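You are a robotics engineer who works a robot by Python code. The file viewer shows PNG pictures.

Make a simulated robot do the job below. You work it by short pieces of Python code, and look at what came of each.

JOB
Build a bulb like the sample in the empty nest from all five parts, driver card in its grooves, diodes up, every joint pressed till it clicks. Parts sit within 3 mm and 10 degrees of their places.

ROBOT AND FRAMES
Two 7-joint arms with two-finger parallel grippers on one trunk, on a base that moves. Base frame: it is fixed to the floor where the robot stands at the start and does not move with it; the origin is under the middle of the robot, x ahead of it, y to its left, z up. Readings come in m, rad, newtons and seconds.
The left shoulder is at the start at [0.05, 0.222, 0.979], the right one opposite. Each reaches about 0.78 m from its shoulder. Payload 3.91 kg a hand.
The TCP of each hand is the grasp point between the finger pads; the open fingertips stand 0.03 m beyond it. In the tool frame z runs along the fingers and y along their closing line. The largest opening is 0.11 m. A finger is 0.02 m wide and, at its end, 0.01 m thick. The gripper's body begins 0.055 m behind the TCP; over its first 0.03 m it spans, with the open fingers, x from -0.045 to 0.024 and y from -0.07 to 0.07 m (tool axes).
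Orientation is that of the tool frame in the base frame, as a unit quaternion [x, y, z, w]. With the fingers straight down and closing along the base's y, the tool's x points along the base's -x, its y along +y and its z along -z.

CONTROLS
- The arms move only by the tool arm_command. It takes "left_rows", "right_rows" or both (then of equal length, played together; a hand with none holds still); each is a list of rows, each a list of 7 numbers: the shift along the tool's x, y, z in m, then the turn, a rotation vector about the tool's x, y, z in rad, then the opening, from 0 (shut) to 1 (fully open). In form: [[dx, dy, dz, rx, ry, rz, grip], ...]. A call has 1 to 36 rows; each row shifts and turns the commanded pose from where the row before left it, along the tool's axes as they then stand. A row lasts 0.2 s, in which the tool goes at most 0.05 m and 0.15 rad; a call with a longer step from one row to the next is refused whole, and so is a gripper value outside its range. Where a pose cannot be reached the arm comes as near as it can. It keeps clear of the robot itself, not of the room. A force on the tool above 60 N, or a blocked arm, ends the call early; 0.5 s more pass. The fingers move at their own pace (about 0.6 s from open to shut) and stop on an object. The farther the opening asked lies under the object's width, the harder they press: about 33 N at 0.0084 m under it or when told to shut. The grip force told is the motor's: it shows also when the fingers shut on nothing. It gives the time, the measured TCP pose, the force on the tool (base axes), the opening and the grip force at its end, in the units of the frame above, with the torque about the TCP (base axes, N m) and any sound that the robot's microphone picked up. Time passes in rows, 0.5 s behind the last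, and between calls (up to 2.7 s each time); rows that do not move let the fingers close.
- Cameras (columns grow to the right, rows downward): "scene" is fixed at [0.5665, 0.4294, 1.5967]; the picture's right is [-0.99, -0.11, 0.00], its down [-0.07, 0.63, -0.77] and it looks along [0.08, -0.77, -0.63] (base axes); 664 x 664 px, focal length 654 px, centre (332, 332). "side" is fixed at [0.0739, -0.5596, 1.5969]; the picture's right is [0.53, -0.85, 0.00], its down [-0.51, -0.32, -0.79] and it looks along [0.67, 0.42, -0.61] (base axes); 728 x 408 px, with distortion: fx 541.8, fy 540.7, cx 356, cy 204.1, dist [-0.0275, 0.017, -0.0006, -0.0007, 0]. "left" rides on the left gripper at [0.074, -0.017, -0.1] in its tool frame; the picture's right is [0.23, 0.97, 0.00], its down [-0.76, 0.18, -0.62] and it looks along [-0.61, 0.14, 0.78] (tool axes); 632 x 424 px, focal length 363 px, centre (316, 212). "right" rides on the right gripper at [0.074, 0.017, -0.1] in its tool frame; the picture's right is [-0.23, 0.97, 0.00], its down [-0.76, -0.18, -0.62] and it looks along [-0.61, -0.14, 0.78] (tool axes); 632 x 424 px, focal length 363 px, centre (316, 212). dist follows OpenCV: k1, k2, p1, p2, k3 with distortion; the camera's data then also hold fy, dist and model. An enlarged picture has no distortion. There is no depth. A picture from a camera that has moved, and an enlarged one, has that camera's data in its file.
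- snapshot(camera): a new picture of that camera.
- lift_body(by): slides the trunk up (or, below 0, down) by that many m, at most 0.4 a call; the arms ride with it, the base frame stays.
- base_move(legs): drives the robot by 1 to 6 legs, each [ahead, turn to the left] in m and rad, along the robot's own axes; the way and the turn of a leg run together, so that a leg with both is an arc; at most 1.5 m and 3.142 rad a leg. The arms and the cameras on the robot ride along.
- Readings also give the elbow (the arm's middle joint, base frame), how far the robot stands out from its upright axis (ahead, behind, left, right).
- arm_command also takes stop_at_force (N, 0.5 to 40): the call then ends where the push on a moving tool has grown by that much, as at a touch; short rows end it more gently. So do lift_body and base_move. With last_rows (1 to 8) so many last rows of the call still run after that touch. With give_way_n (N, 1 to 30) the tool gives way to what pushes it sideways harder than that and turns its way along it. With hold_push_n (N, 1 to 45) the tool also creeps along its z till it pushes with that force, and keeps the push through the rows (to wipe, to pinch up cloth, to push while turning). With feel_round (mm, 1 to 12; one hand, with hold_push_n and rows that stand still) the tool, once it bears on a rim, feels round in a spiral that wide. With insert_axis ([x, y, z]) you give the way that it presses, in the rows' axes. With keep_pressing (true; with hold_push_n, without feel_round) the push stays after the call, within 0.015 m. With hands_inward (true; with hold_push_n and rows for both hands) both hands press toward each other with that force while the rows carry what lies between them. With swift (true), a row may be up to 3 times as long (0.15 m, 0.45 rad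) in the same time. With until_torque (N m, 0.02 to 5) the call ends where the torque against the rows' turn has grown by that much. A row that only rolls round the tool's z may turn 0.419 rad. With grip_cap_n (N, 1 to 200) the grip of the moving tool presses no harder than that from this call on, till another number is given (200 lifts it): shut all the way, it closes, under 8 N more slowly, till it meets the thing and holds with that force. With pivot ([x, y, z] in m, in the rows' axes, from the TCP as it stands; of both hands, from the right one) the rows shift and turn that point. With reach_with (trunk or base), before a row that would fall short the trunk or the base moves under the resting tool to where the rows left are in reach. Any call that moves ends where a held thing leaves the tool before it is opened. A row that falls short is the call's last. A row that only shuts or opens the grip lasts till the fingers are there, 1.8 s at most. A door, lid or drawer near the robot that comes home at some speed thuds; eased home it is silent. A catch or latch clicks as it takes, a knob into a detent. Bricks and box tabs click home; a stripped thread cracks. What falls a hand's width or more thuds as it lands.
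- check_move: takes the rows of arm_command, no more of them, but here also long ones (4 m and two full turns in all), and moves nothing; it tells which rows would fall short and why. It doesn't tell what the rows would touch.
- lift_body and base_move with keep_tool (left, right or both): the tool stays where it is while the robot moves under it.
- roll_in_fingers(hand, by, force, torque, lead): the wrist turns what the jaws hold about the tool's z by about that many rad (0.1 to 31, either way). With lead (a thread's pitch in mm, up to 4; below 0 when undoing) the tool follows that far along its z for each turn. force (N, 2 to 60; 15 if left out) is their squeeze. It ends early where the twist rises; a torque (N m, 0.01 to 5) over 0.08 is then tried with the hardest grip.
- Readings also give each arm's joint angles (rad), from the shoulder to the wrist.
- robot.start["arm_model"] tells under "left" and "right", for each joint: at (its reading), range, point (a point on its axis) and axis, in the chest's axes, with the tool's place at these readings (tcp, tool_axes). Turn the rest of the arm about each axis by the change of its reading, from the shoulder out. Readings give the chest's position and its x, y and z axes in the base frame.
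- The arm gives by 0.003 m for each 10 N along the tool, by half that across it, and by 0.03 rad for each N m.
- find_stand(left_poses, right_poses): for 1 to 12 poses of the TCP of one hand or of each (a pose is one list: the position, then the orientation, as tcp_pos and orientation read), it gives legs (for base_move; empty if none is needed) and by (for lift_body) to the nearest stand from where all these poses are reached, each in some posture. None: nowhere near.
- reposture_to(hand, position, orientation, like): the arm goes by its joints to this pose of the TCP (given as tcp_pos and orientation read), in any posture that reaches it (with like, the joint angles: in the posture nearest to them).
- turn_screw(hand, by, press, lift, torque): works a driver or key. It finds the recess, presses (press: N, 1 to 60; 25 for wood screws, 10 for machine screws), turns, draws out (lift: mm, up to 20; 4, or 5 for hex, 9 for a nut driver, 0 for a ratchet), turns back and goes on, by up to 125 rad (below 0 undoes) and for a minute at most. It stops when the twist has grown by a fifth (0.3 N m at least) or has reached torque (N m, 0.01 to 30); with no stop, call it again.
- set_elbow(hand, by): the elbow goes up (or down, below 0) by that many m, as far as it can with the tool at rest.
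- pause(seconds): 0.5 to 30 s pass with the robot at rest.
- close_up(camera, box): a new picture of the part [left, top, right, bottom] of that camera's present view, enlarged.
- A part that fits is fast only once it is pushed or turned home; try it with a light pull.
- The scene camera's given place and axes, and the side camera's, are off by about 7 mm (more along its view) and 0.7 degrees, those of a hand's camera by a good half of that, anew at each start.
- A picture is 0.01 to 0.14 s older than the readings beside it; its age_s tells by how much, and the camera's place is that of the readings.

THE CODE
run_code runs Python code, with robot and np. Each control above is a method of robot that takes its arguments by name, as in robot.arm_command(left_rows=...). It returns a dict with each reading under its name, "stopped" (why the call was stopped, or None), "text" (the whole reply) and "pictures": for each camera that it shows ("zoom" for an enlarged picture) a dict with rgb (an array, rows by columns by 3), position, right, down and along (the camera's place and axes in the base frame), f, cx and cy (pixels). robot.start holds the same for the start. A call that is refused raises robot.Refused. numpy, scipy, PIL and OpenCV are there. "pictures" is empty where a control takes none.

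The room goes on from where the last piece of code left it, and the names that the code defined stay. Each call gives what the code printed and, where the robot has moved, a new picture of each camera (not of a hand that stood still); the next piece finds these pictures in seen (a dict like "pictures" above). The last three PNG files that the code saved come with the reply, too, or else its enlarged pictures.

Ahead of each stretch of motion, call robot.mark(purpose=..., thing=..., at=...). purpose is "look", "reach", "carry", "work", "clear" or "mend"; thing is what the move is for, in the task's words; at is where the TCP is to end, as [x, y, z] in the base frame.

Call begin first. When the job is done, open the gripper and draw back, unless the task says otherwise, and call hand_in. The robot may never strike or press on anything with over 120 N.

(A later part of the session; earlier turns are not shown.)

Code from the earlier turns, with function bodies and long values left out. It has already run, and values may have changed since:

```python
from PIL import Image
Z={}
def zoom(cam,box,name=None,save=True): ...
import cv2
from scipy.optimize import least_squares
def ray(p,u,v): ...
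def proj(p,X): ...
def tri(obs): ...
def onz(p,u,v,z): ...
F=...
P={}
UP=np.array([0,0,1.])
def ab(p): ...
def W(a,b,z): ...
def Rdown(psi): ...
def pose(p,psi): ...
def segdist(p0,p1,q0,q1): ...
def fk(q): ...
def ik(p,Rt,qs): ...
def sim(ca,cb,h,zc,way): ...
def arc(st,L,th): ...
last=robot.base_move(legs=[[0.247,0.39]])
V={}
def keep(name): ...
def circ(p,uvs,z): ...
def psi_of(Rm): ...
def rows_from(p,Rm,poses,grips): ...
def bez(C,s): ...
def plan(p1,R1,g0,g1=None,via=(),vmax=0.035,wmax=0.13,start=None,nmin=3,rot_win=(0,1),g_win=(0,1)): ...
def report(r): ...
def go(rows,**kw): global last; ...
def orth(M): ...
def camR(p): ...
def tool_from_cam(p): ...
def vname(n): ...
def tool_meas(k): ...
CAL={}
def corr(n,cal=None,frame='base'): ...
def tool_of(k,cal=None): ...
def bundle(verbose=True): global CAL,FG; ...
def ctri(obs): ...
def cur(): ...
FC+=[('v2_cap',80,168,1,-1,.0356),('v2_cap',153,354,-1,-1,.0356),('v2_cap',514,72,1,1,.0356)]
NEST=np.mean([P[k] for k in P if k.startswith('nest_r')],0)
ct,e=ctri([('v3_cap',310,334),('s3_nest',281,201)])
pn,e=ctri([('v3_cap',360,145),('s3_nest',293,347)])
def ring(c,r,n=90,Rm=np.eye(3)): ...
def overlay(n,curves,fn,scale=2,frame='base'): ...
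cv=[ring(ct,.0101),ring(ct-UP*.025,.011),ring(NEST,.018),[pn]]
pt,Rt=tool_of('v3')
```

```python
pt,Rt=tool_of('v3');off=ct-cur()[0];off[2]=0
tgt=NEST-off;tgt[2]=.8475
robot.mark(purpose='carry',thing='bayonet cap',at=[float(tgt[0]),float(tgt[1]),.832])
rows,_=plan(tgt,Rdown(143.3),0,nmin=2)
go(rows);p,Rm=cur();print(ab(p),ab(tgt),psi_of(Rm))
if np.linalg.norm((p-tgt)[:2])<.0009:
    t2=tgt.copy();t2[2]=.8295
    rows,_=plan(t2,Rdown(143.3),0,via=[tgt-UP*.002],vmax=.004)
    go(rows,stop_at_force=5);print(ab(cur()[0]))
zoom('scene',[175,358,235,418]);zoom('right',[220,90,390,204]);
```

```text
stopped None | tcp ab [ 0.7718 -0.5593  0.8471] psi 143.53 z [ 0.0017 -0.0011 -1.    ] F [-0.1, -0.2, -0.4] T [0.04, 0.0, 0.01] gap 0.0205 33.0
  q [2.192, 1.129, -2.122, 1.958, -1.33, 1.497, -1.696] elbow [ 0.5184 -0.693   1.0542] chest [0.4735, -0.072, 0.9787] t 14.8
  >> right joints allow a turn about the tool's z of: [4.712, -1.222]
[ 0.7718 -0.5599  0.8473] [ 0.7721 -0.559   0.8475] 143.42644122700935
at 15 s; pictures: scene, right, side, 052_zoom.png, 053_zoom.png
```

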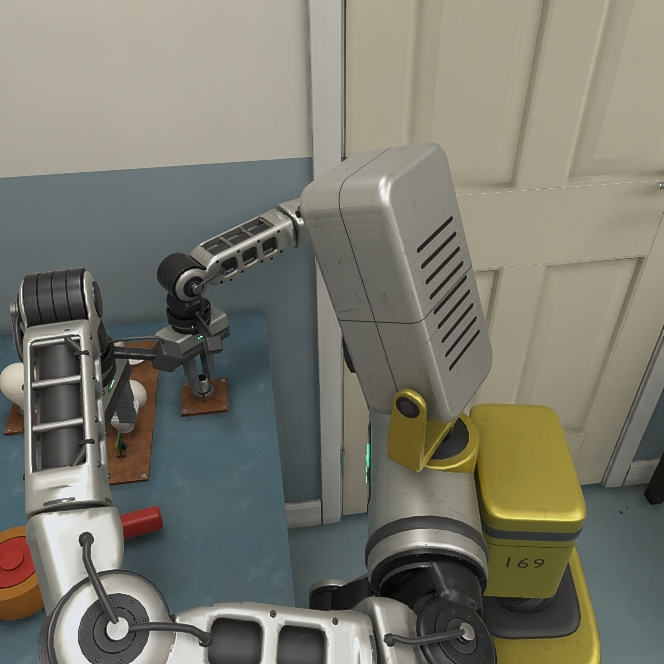

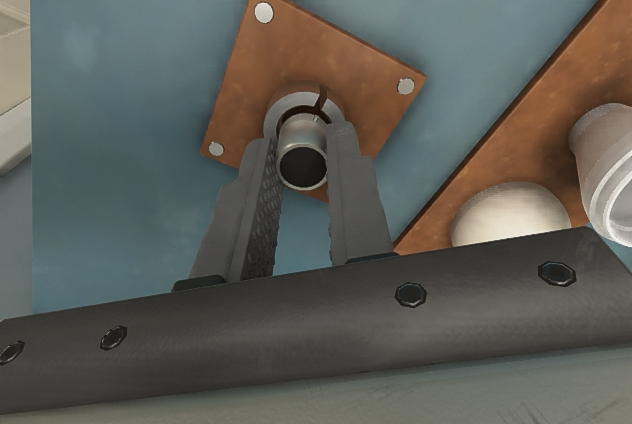

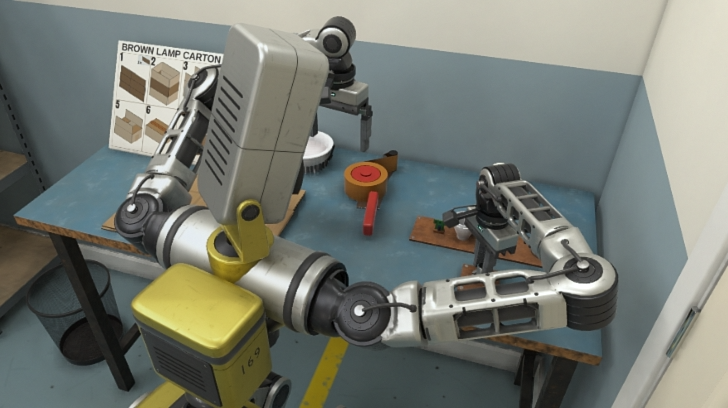

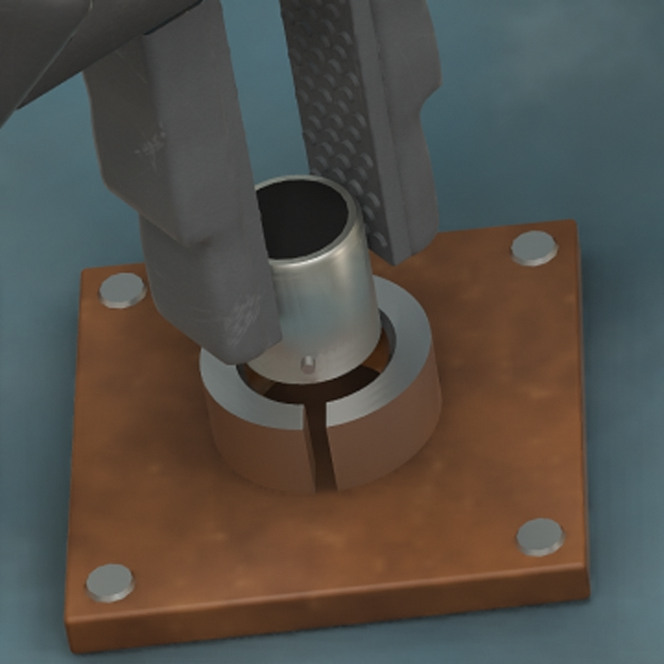

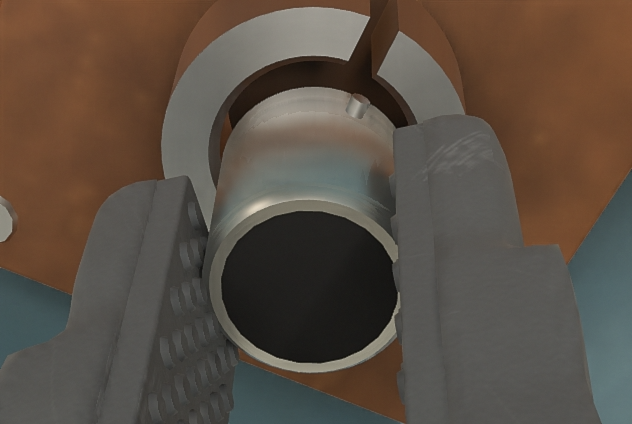

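```python
def locate(name,verbose=True):
    """tool pose from rivets seen by the hand camera"""
    pic=robot.snapshot(camera='right')['pictures']['right']
    V[name]=dict(pic=pic,p=np.array(last['right_tcp_pos']),q=np.array(last['right_orientation']),j=np.array(last['right_joint angles']))
    Z[name+'_full']=pic;obs=[]
    for k in [k for k in P if k.startswith(('nest_r','tray_'))]:
        c=corr(name+'_full');X=P[k]-UP*.0005
        if (X-c['position'])@c['along']<.05: continue
        u,v=proj(c,X)[0]
        if not(14<u<618 and 12<v<300): continue
        l=int(np.clip(u-53,0,632-106));t=int(np.clip(v-35,0,424-71));n=name+'_'+k
        zoom('right',[l,t,l+106,t+71],n);c=corr(n);u,v=proj(c,X)[0]
        hull=cv2.convexHull(np.r_[proj(c,ring(P[k],.0035)),proj(c,ring(P[k]-UP*.001,.0035))].astype(np.float32));A=cv2.contourArea(hull)
        M=cv2.moments(hull);du,dv=M['m10']/M['m00']-u,M['m01']/M['m00']-v
        im=cv2.GaussianBlur(Z[n]['rgb'],(3,3),0).astype(float);m=(im[...,2]/(im[...,0]+1)>.72).astype(np.uint8)
        m=cv2.morphologyEx(m,cv2.MORPH_OPEN,np.ones((5,5)))
        nl,lab,st,ce=cv2.connectedComponentsWithStats(m)
        if not(0<=int(v)<m.shape[0] and 0<=int(u)<m.shape[1]): continue
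        i=lab[int(v),int(u)]
        if i==0 or not(.65<st[i,4]/A<1.15): continue
        At=cv2.contourArea(proj(c,ring(P[k],.0035)).astype(np.float32))
        fr=np.clip((st[i,4]-At)/(A-At),0,1)
        obs.append((n,P[k]-UP*.0005*fr,ce[i]+.5-[du,dv]))
    def f(e):
        cal=dict(CAL);cal[name]=e
        return np.r_[np.concatenate([(proj(corr(n,cal),X)[0]-uv)/1.5 for n,X,uv in obs]+[np.zeros(0)]),e/np.array([.0005]*3+[.0005]*3)]
    s=least_squares(f,np.zeros(6),x_scale=.001,loss='soft_l1');CAL[name]=s.x
    pt,Rt=tool_of(name)
    if verbose: print(name,len(obs),'rivets',s.fun[:-6].round(1),'corr',ab(s.x[:3]),'tool',ab(pt),psi_of(Rt),'cam-tcp',ab(tool_from_cam(pic)[0]-V[name]['p']))
    return pt,Rt
st=locate('v4')
t2=tgt.copy();t2[2]=.8295
rows,_=plan(t2,Rdown(143.3),0,via=[tgt-UP*.001,tgt-UP*.003],vmax=.004,start=st)
if np.linalg.norm((st[0]-tgt)[:2])<.0015:
    go(rows,stop_at_force=5);locate('v5')
Image.fromarray(zoom('scene',[175,358,235,418])['rgb']).save('a.png');Image.fromarray(zoom('right',[220,90,390,204],'v5_cap')['rgb']).save('b.png')
```

```text
v4 3 rivets [ 0.   0.  -0.2 -0.1  0.4  0.2] corr [0.0004 0.0002 0.    ] tool [ 0.7722 -0.5598  0.8473] 143.42882216823298 cam-tcp [ 0.0001 -0.0013  0.0005]
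stopped stopped in row 9 (right hand): the force on the tool changed by as much as was asked; the commanded pose now lies on the row's line, as far along as the tool got | tcp ab [ 0.7718 -0.5579  0.8313] psi 143.53 z [ 0.0017 -0.0011 -1.    ] F [0.2, -0.4, 0.9] T [-0.02, 0.0, -0.01] gap 0.0205 33.2
  q [2.157, 1.133, -2.129, 1.97, -1.36, 1.464, -1.686] elbow [ 0.5197 -0.694   1.0471] chest [0.4735, -0.0719, 0.9787] t 17.4
  >> right joints allow a turn about the tool's z of: [4.712, -1.222]
  >> stopped in row 9 (right hand): the force on the tool changed by as much as was asked; the commanded pose now lies on the row's line, as far along as the tool got
v5 3 rivets [ 0.2  1.  -0.1 -0.4 -0.1 -0.2] corr [ 0.0002 -0.0001  0.0008] tool [ 0.7721 -0.5586  0.8324] 143.4772638326782 cam-tcp [ 0.0002 -0.0014  0.0006]
at 17 s; pictures: scene, right, side, a.png, b.png
```

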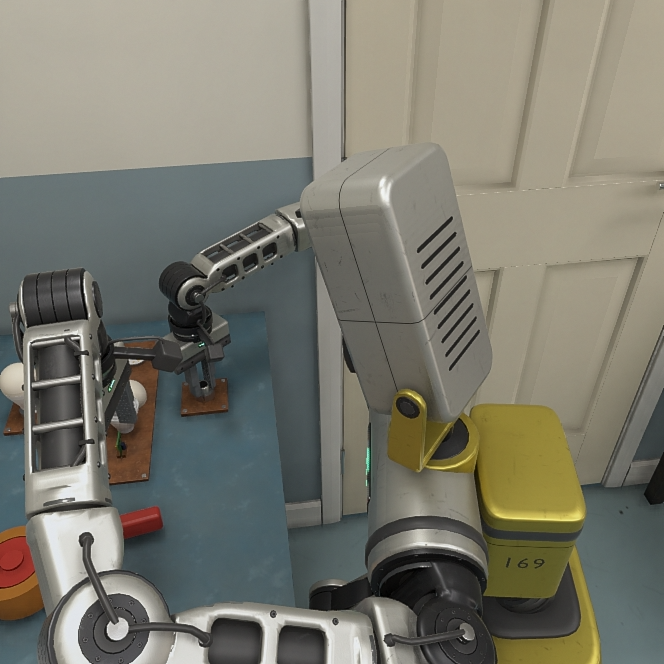

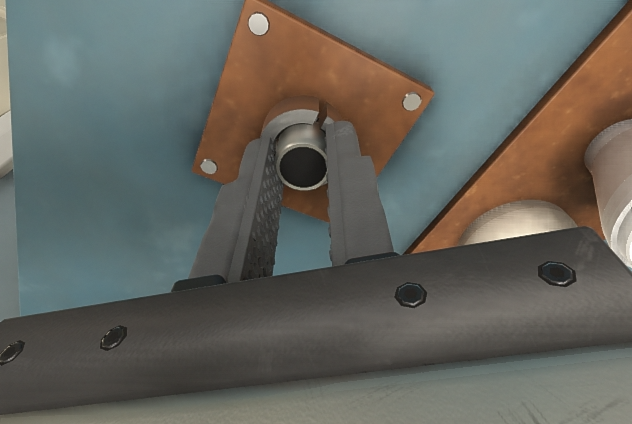

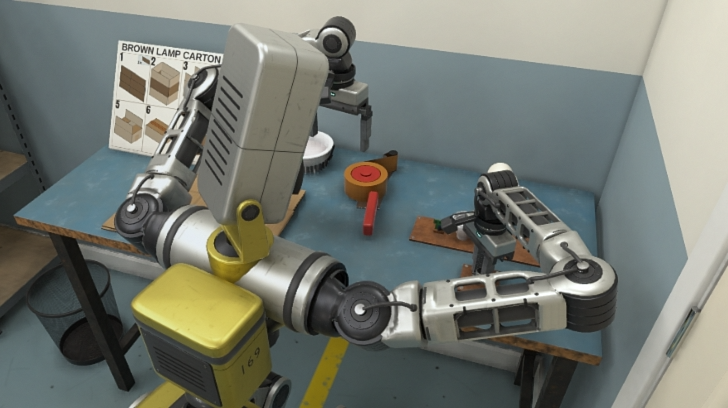

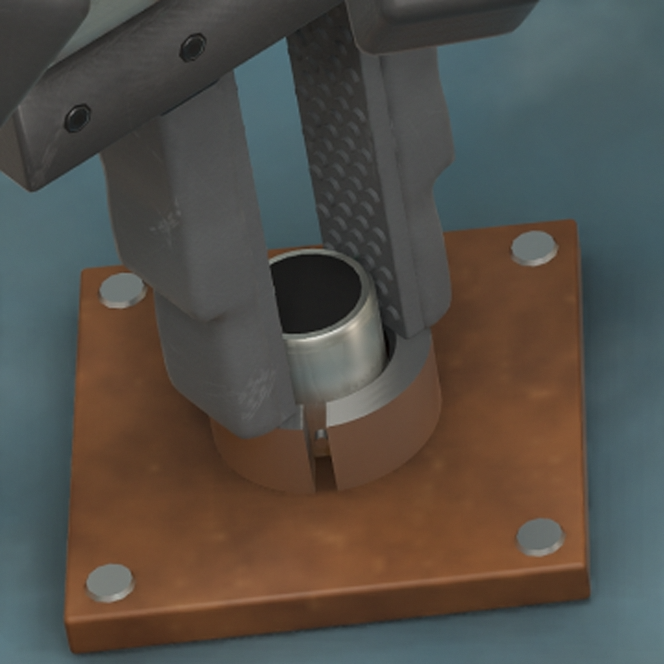

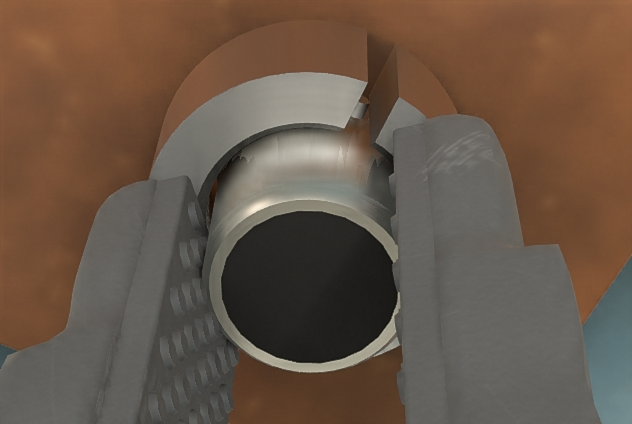

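```python
H=P['house_top'].copy();print(ab(H))
st=tool_of('v5');p=st[0]
tgt=H.copy();tgt[2]=.895
robot.mark(purpose='clear',thing='bayonet cap',at=list(map(float,p)))
go([[0,0,0,0,0,0,.036/.11]])
robot.mark(purpose='reach',thing='housing',at=[float(H[0]),float(H[1]),.85])
rows,_=plan(tgt,Rdown(104.4),.036/.11,.078/.11,via=[p+UP*.085,p*.4+tgt*.6+UP*.04],vmax=.028,start=st,rot_win=(.08,1))
go(rows);locate('v6')
a=zoom('right',[225,20,425,154],'v6_house')
Image.fromarray(a['rgb']).save('a.png')
prof=[(0,.027),(.005,.027),(.005,.03),(.012,.03),(.044,.0135),(.052,.0135)]
overlay('d_house',[ring(H-UP*d,r) for d,r in prof],'b.png')
overlay('s_house',[ring(H-UP*d,r) for d,r in prof],'c.png',1.6)
```

```text
[ 0.9017 -0.5036  0.8378]
stopped None | tcp ab [ 0.7716 -0.5582  0.8312] psi 143.53 z [ 0.0016  0.0061 -1.    ] F [-0.7, -0.3, -0.1] T [0.0, 0.01, 0.02] gap 0.0365 0.0
  q [2.155, 1.138, -2.128, 1.969, -1.356, 1.463, -1.691] elbow [ 0.5182 -0.6996  1.0494] chest [0.4736, -0.0719, 0.9787] t 18.5
  >> right_mean force: [0.04, 0.02, 0.1]
  >> right joints allow a turn about the tool's z of: [4.712, -1.222]
stopped None | tcp ab [ 0.903  -0.5048  0.8936] psi 103.97 z [ 0.0048  0.0037 -1.    ] F [-0.6, -0.2, -0.6] T [-0.04, 0.0, 0.02] gap 0.0787 0.1
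  q [2.086, 0.634, -2.044, 1.389, -1.14, 1.499, -1.11] elbow [ 0.6334 -0.6151  1.095 ] chest [0.4735, -0.0719, 0.979] t 20.9
  >> right joints allow a turn about the tool's z of: [4.189, -1.92]
v6 2 rivets [ 0.5  0.1 -0.3  0.1] corr [ 0.0002 -0.0003  0.0001] tool [ 0.9031 -0.5056  0.8944] 104.0207434102605 cam-tcp [-0.0002 -0.0009  0.0013]
at 21 s; pictures: scene, right, side, a.png, b.png, c.png
```

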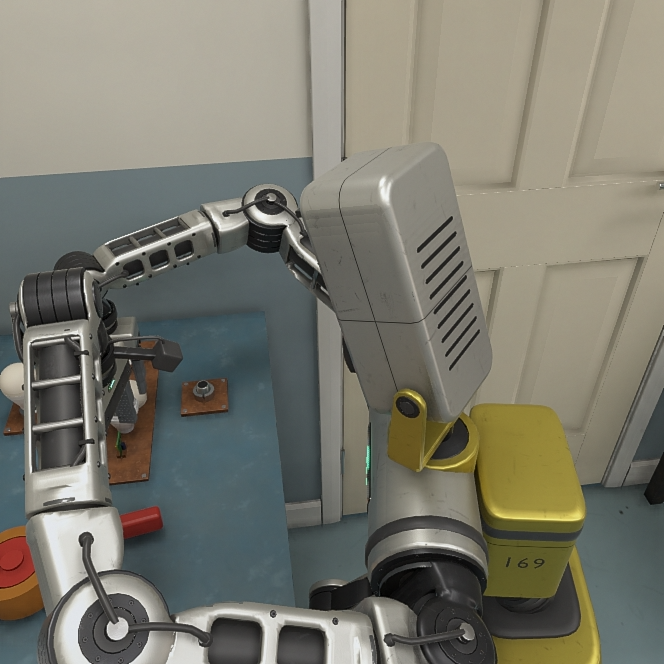

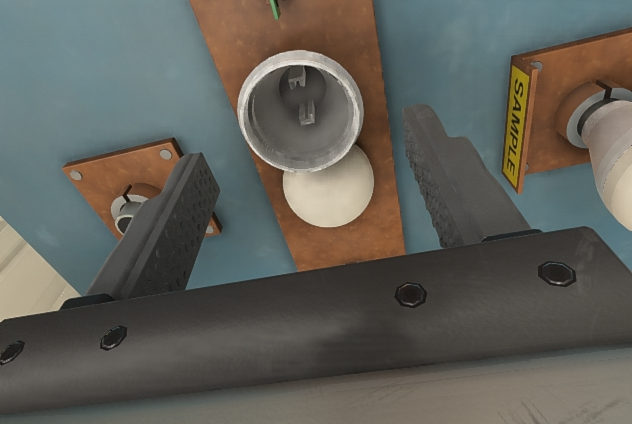

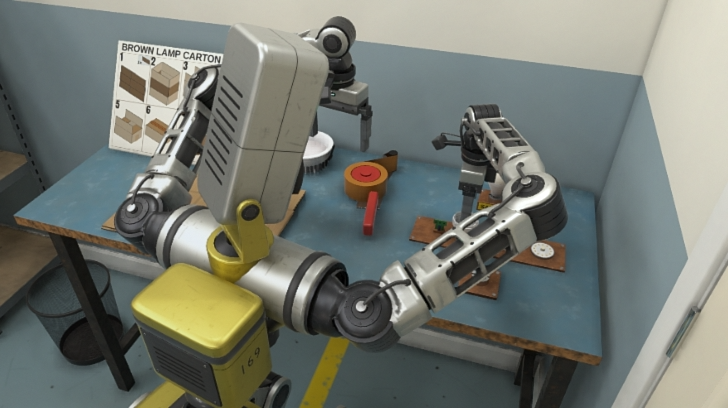

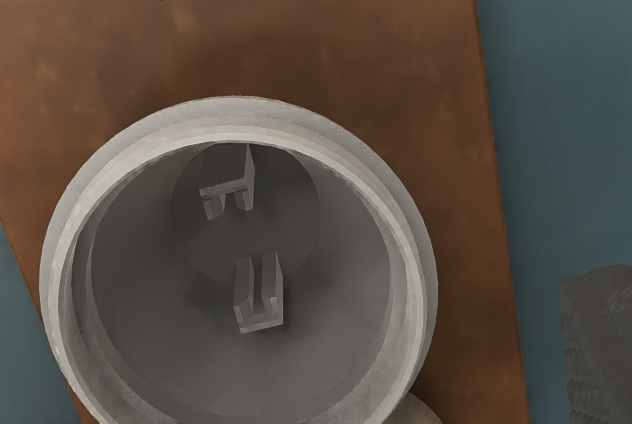

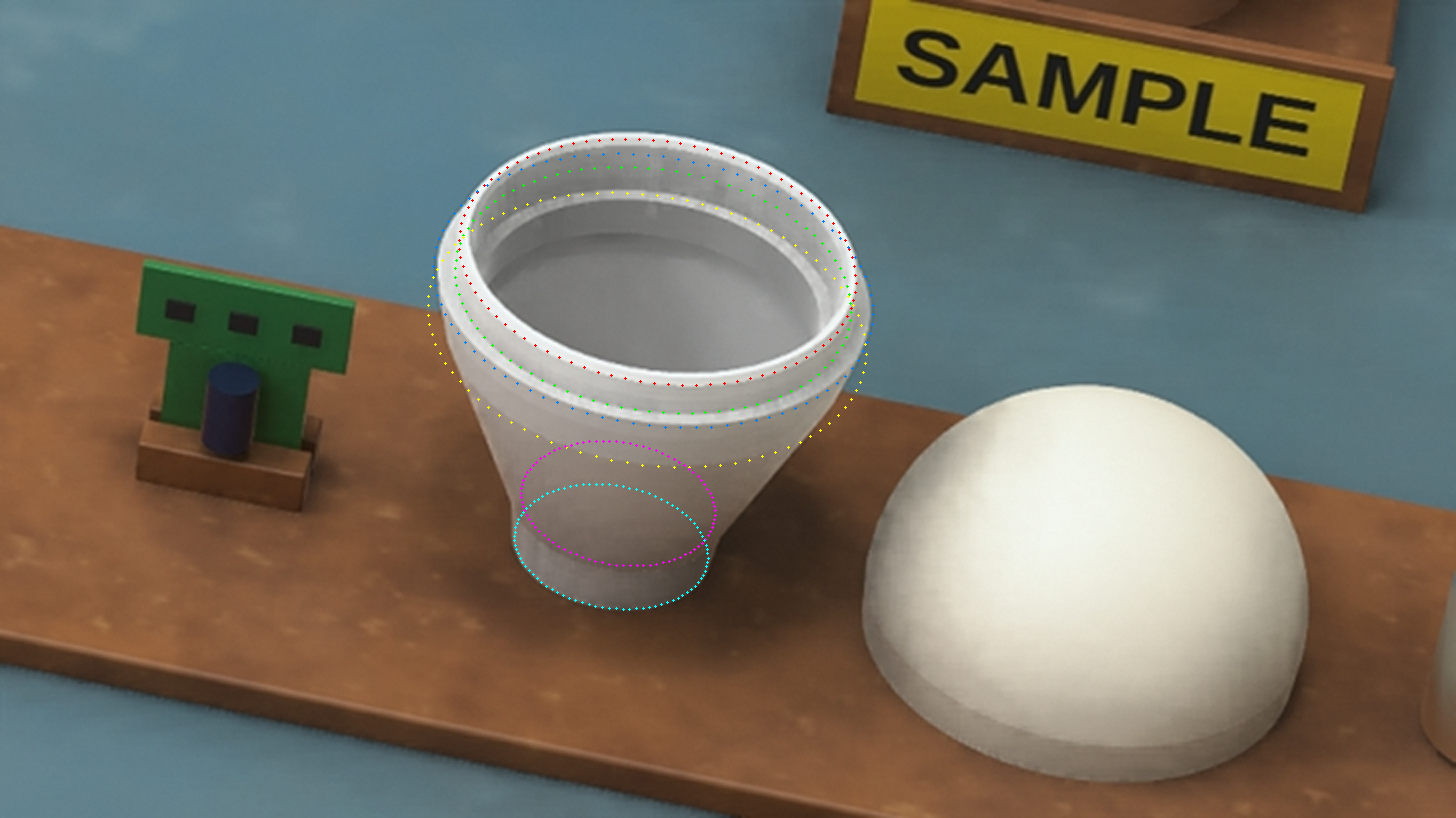

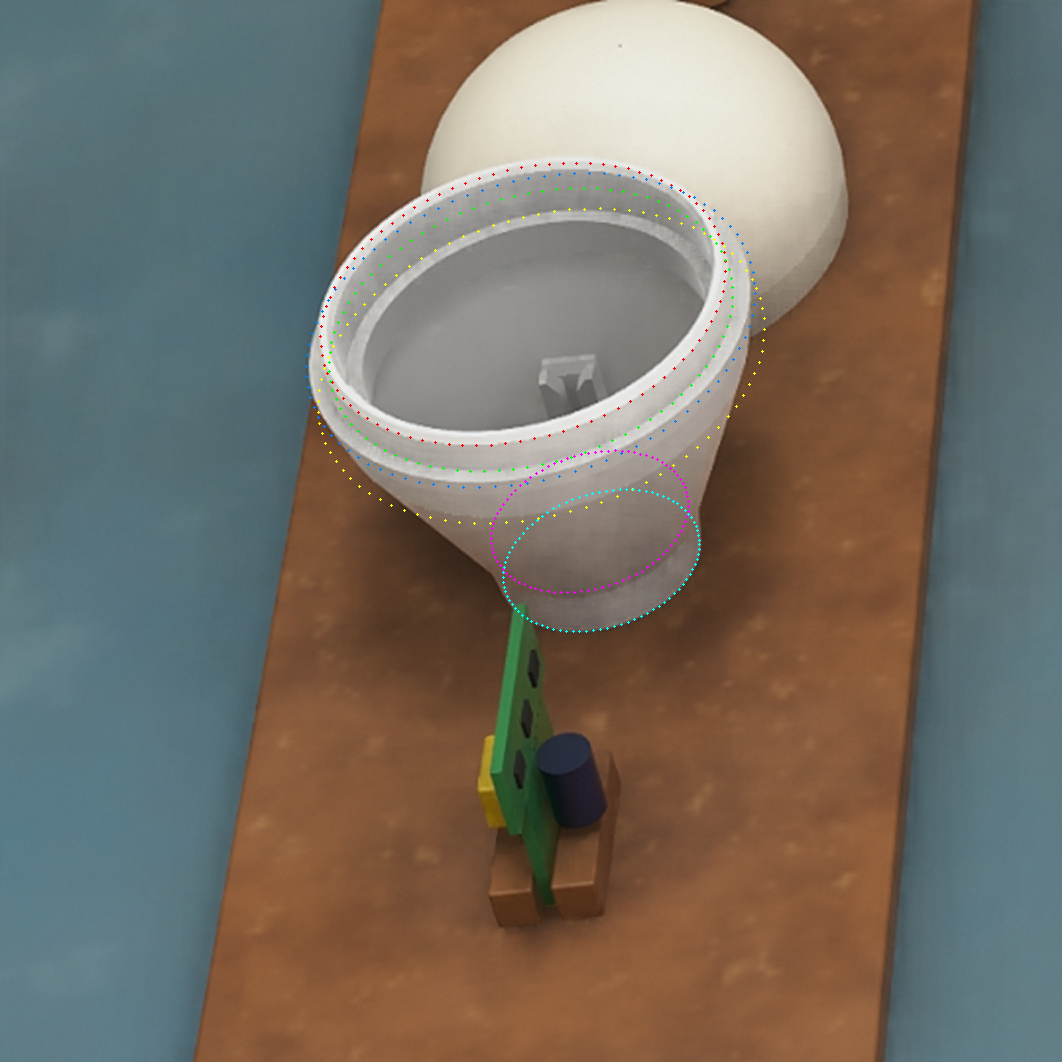

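```python
a=zoom('right',[195,40,405,181],'v6_h2')
b=zoom('right',[248,58,354,129],'v6_gr')
def enh(rgb,fn,scale=2,lo=1,hi=99):
    l,h=np.percentile(rgb,[lo,hi]);im=np.clip((rgb.astype(float)-l)/(h-l),0,1)*255
    Image.fromarray(cv2.resize(im.astype(np.uint8),None,fx=scale,fy=scale,interpolation=cv2.INTER_CUBIC)).save(fn)
overlay('v6_h2',[ring(H,.0275),ring(H,.0255),ring(H-UP*.005,.0298)],'a.png')
enh(b['rgb'],'b.png',2,1,90)
Image.fromarray(zoom('scene',[175,358,235,418],'s6_nest')['rgb']).save('c.png')
```

```text
at 21 s; pictures: a.png, b.png, c.png
```

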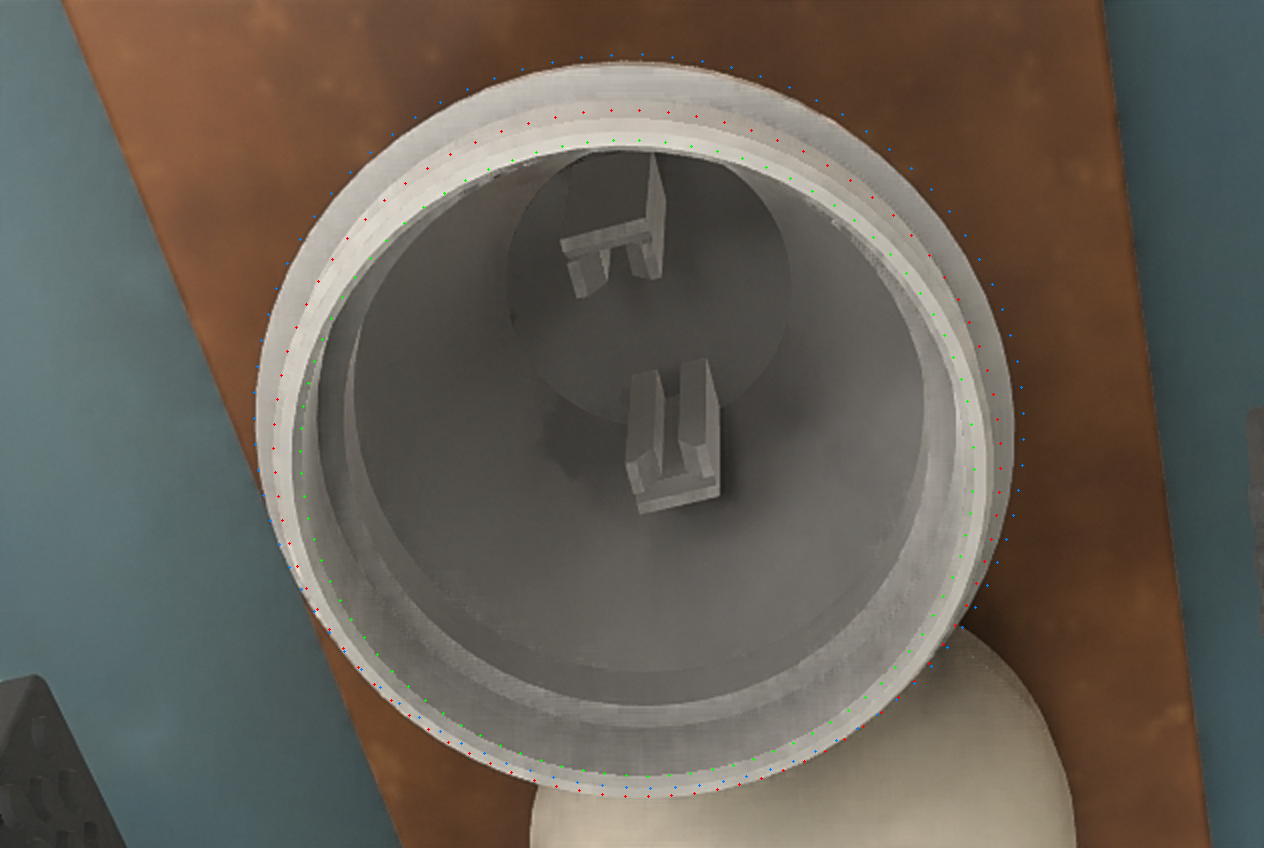

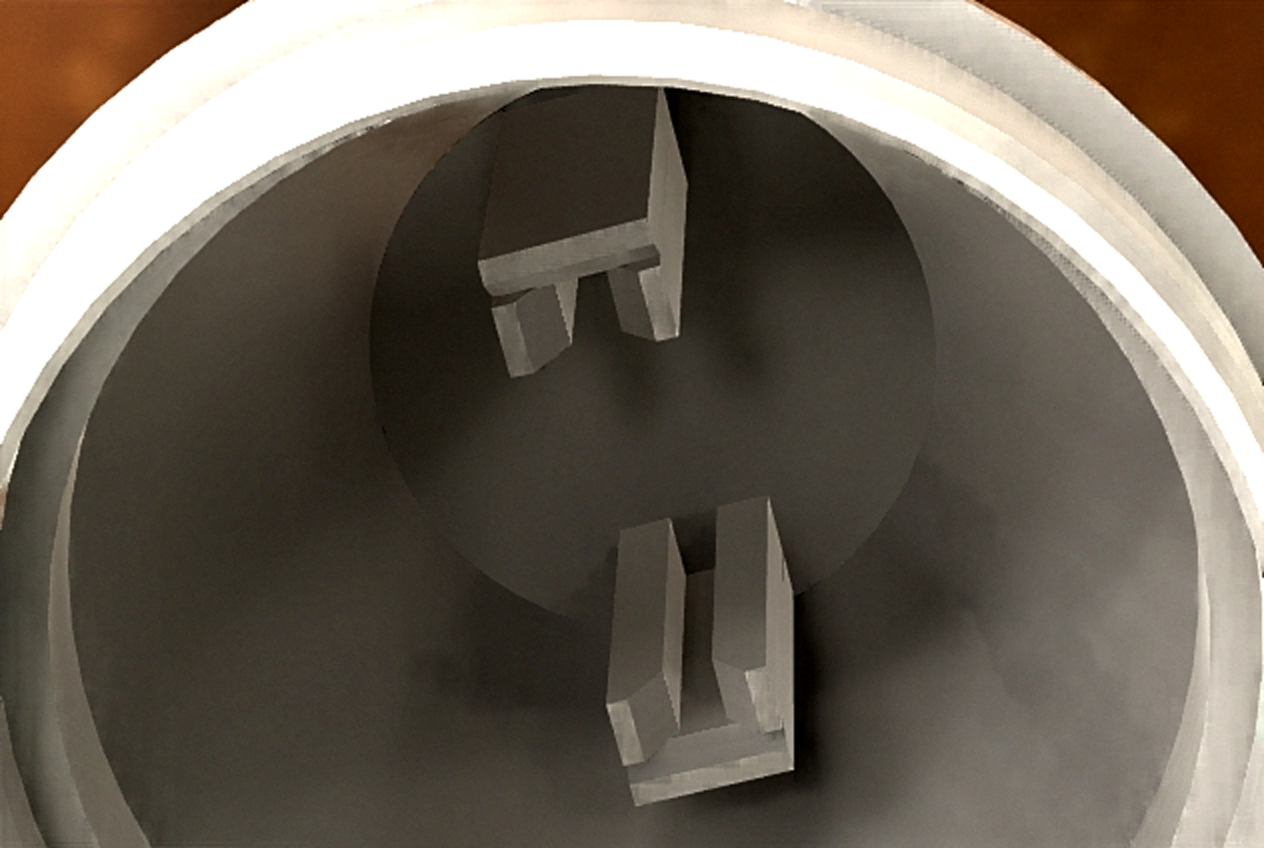

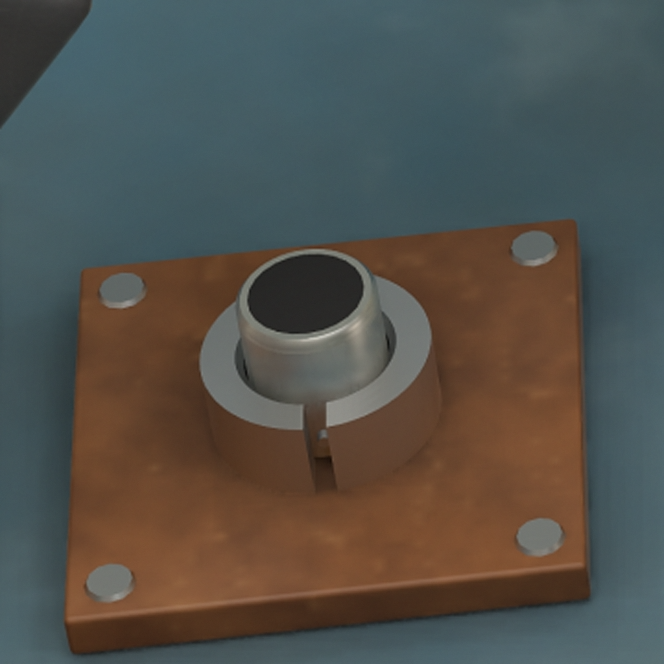

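```python
g1,e1=ctri([('v6_gr',318,402.5),('s_house',371,222)]);g2,e2=ctri([('v6_gr',397,384.5),('s_house',338,225)]);print(ab(g1),e1,ab(g2),e2)
gz=(g1[2]+g2[2])/2;c=corr('v6_gr')
G=[onz(c,u/2,v/2,gz) for u,v in [(636,805),(794,769),(478,261),(648,219)]]
for g in G: print(ab(g))
d=(G[2]+G[3]-G[0]-G[1])/2;print('centre',ab(np.mean(G,0)),'dir',np.degrees(np.arctan2(d[1],d[0])),np.linalg.norm(d))
print('inner ends',ab(onz(c,607/2,706/2,gz)),ab(onz(c,511/2,377/2,gz)))
print('slot',ab(onz(c,664/2,671/2,gz-.002)),ab(onz(c,713/2,659/2,gz-.002)))
for z in (.794,.796,.798): print('foot',ab(onz(c,620/2,531/2,z)))
print(circ(corr('v6_h2'),[(273/2,460/2),(993/2,460/2),(635/2,118/2),(635/2,798/2)],H[2]))
print(circ(corr('v6_h2'),[(292/2,460/2),(974/2,460/2),(635/2,146/2),(635/2,776/2)],H[2]))
print(circ(corr('v6_h2'),[(256/2,420/2),(1014/2,420/2),(635/2,62/2)],H[2]-.005))
HC=circ(corr('v6_h2'),[(273/2,460/2),(993/2,460/2),(635/2,118/2),(635/2,798/2)],H[2])[0];HC=W(*HC)
tgt=HC.copy();tgt[2]=.839
robot.mark(purpose='reach',thing='housing',at=list(map(float,tgt)))
rows,_=plan(tgt,Rdown(104.4),.078/.11,via=[tgt+UP*.035],vmax=.015,start=tool_of('v6'))
go(rows);st=locate('v7');print('housing in tool',st[1].T@(HC-st[0]))
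zoom('right',[130,110,470,338],'v7_h')
overlay('v7_h',[ring(HC,.0272),ring(HC-UP*.005,.0295),ring(HC-UP*.052,.0136)],'a.png')
```

```text
[ 0.898  -0.5158  0.8144] [0.0003, 0.0003] [ 0.9053 -0.5158  0.8145] [0.0002, 0.0002]
[ 0.8978 -0.516   0.8145]
[ 0.9051 -0.516   0.8145]
[ 0.8978 -0.4913  0.8145]
[ 0.905  -0.4914  0.8145]
centre [ 0.9014 -0.5037  0.8145] dir 104.51547942448303 0.024652340296255477
inner ends [ 0.8978 -0.5112  0.8145] [ 0.8978 -0.4963  0.8145]
slot [ 0.9004 -0.5111  0.8125] [ 0.9026 -0.511   0.8125]
foot [ 0.8977 -0.5113  0.794 ]
foot [ 0.898  -0.5106  0.796 ]
foot [ 0.8982 -0.5099  0.798 ]
(array([ 0.9013, -0.5039,  0.8378]), np.float64(0.054618304305385605))
(array([ 0.9014, -0.5038,  0.8378]), np.float64(0.051175928687489526))
(array([ 0.9014, -0.5036,  0.8328]), np.float64(0.05872770792050201))
stopped None | tcp ab [ 0.9001 -0.5026  0.8392] psi 104.54 z [-0.0021  0.006  -1.    ] F [0.5, -1.1, 0.3] T [0.02, 0.02, 0.0] gap 0.0787 0.0
  q [2.018, 0.644, -2.1, 1.454, -1.18, 1.379, -1.087] elbow [ 0.6416 -0.6196  1.0763] chest [0.4735, -0.072, 0.979] t 22.3
  >> right joints allow a turn about the tool's z of: [4.189, -1.92]
v7 1 rivets [0. 0.] corr [ 0.     -0.0001  0.    ] tool [ 0.9    -0.5028  0.8402] 104.55321174092407 cam-tcp [-0.0002 -0.0003  0.002 ]
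housing in tool [-0.0011  0.0013  0.0024]
at 22 s; pictures: scene, right, side, a.png
```

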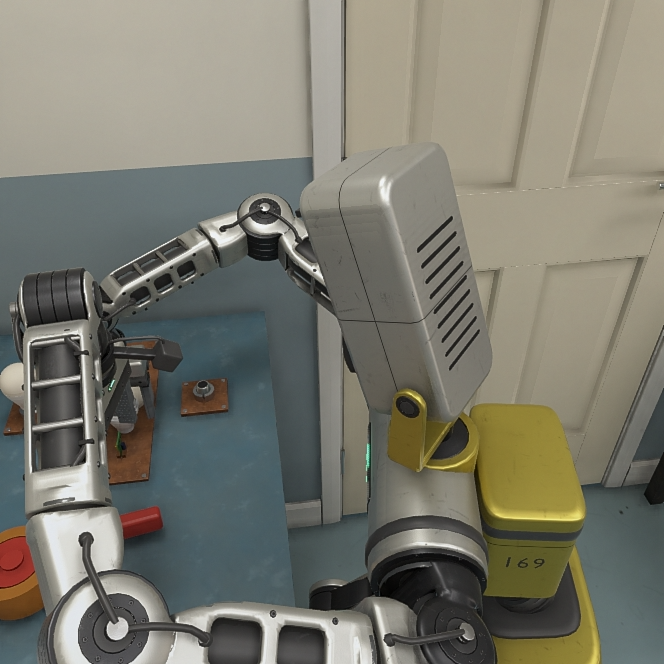

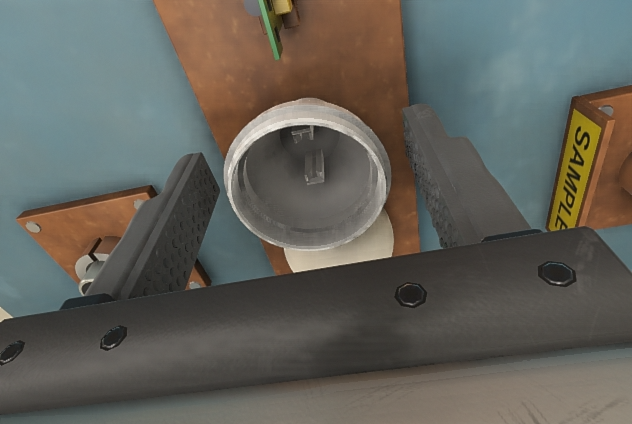

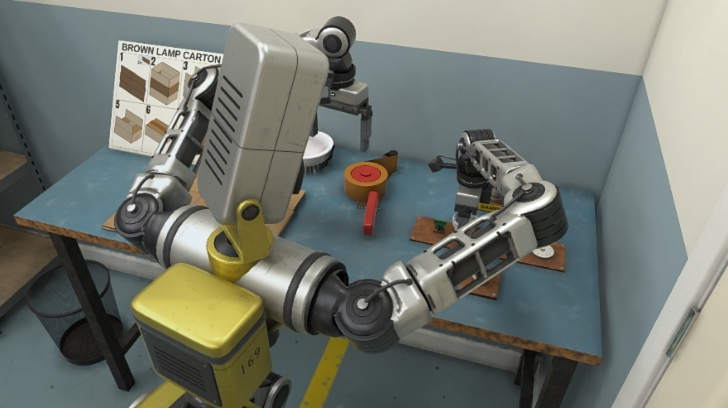

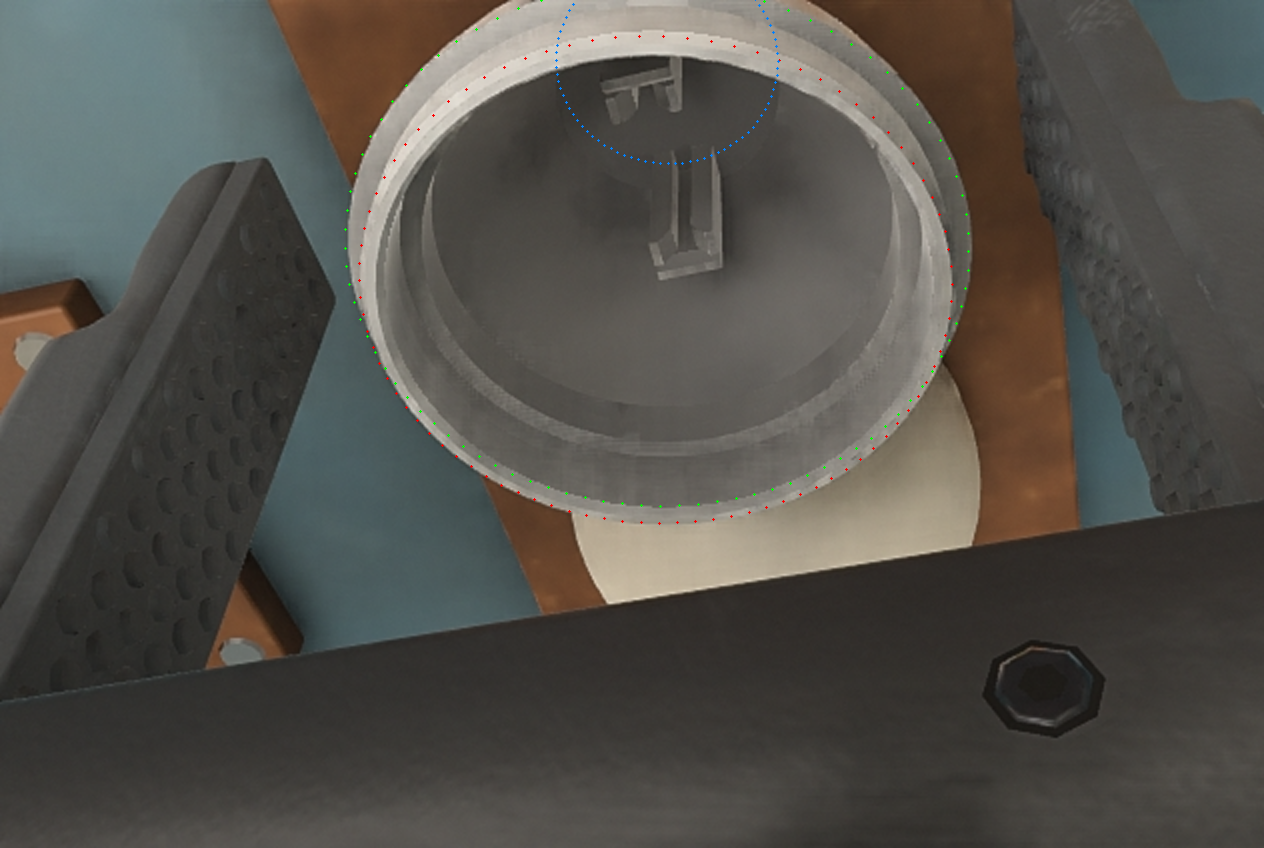

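```python
go([[-.0004,.0007,0,0,0,0,.070/.11],[-.0004,.0006,0,0,0,0,.064/.11],[0,0,0,0,0,0,.060/.11],[0,0,0,0,0,0,0]])
st=locate('v8')
if .054<last['right_finger_gap']<.061:
    p=st[0];tgt=NEST.copy();tgt[2]=.874
    robot.mark(purpose='carry',thing='housing',at=[float(tgt[0]),float(tgt[1]),.866])
    rows,_=plan(tgt,Rdown(104.4),0,via=[p+UP*.07,tgt+UP*.04],vmax=.022,start=st)
    go(rows);st=locate('v9')
    zoom('right',[180,90,430,258],'v9_h');zoom('scene',[160,330,250,420],'s9_h')
    pt8,R8=tool_of('v8');hin=R8.T@(HC-pt8);ax=R8.T@UP;print('in tool',hin,ax)
    c=st[0]+st[1]@hin;u=st[1]@ax
    cv=[ring(c,.0273),ring(c-u*.005,.0295),ring(c-u*.052,.0136),ring(NEST+UP*.012,.0102)]
    overlay('v9_h',cv,'a.png');overlay('s9_h',cv,'b.png',1.6);print(ab(c-u*.052))
```

```text
stopped None | tcp ab [ 0.9023 -0.5031  0.8398] psi 104.54 z [-0.0021  0.006  -1.    ] F [0.5, -0.2, 0.6] T [0.0, 0.0, -0.04] gap 0.0566 33.2
  q [2.014, 0.642, -2.098, 1.443, -1.178, 1.382, -1.094] elbow [ 0.643  -0.6195  1.0789] chest [0.4735, -0.0719, 0.979] t 24.0
  >> right_mean force: [0.19, -0.15, 0.13]
  >> right joints allow a turn about the tool's z of: [4.189, -1.92]
v8 2 rivets [-0.3  0.2  0.2 -0.2] corr [-0.0002 -0.      0.    ] tool [ 0.9018 -0.5041  0.8406] 104.55983268572115 cam-tcp [-0.0007 -0.002   0.0014]
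stopped None | tcp ab [ 0.7706 -0.5591  0.8729] psi 104.54 z [-0.0004 -0.0028 -1.    ] F [0.4, 0.2, -0.1] T [0.01, 0.03, 0.0] gap 0.0566 33.3
  q [2.274, 1.114, -2.142, 1.944, -1.276, 1.539, -1.025] elbow [ 0.5146 -0.6913  1.0672] chest [0.4727, -0.0706, 0.9799] t 26.9
  >> right joints allow a turn about the tool's z of: [4.014, -1.92]
v9 1 rivets [ 0.1 -0.2] corr [ 0.0003  0.0005 -0.0001] tool [ 0.7707 -0.5591  0.8728] 104.49807287804583 cam-tcp [-0.0002 -0.0011  0.0001]
in tool [ 0.0002 -0.0004  0.0027] [ 0.0054 -0.0022 -1.    ]
[ 0.7704 -0.5594  0.8181]
at 27 s; pictures: scene, right, side, a.png, b.png
```

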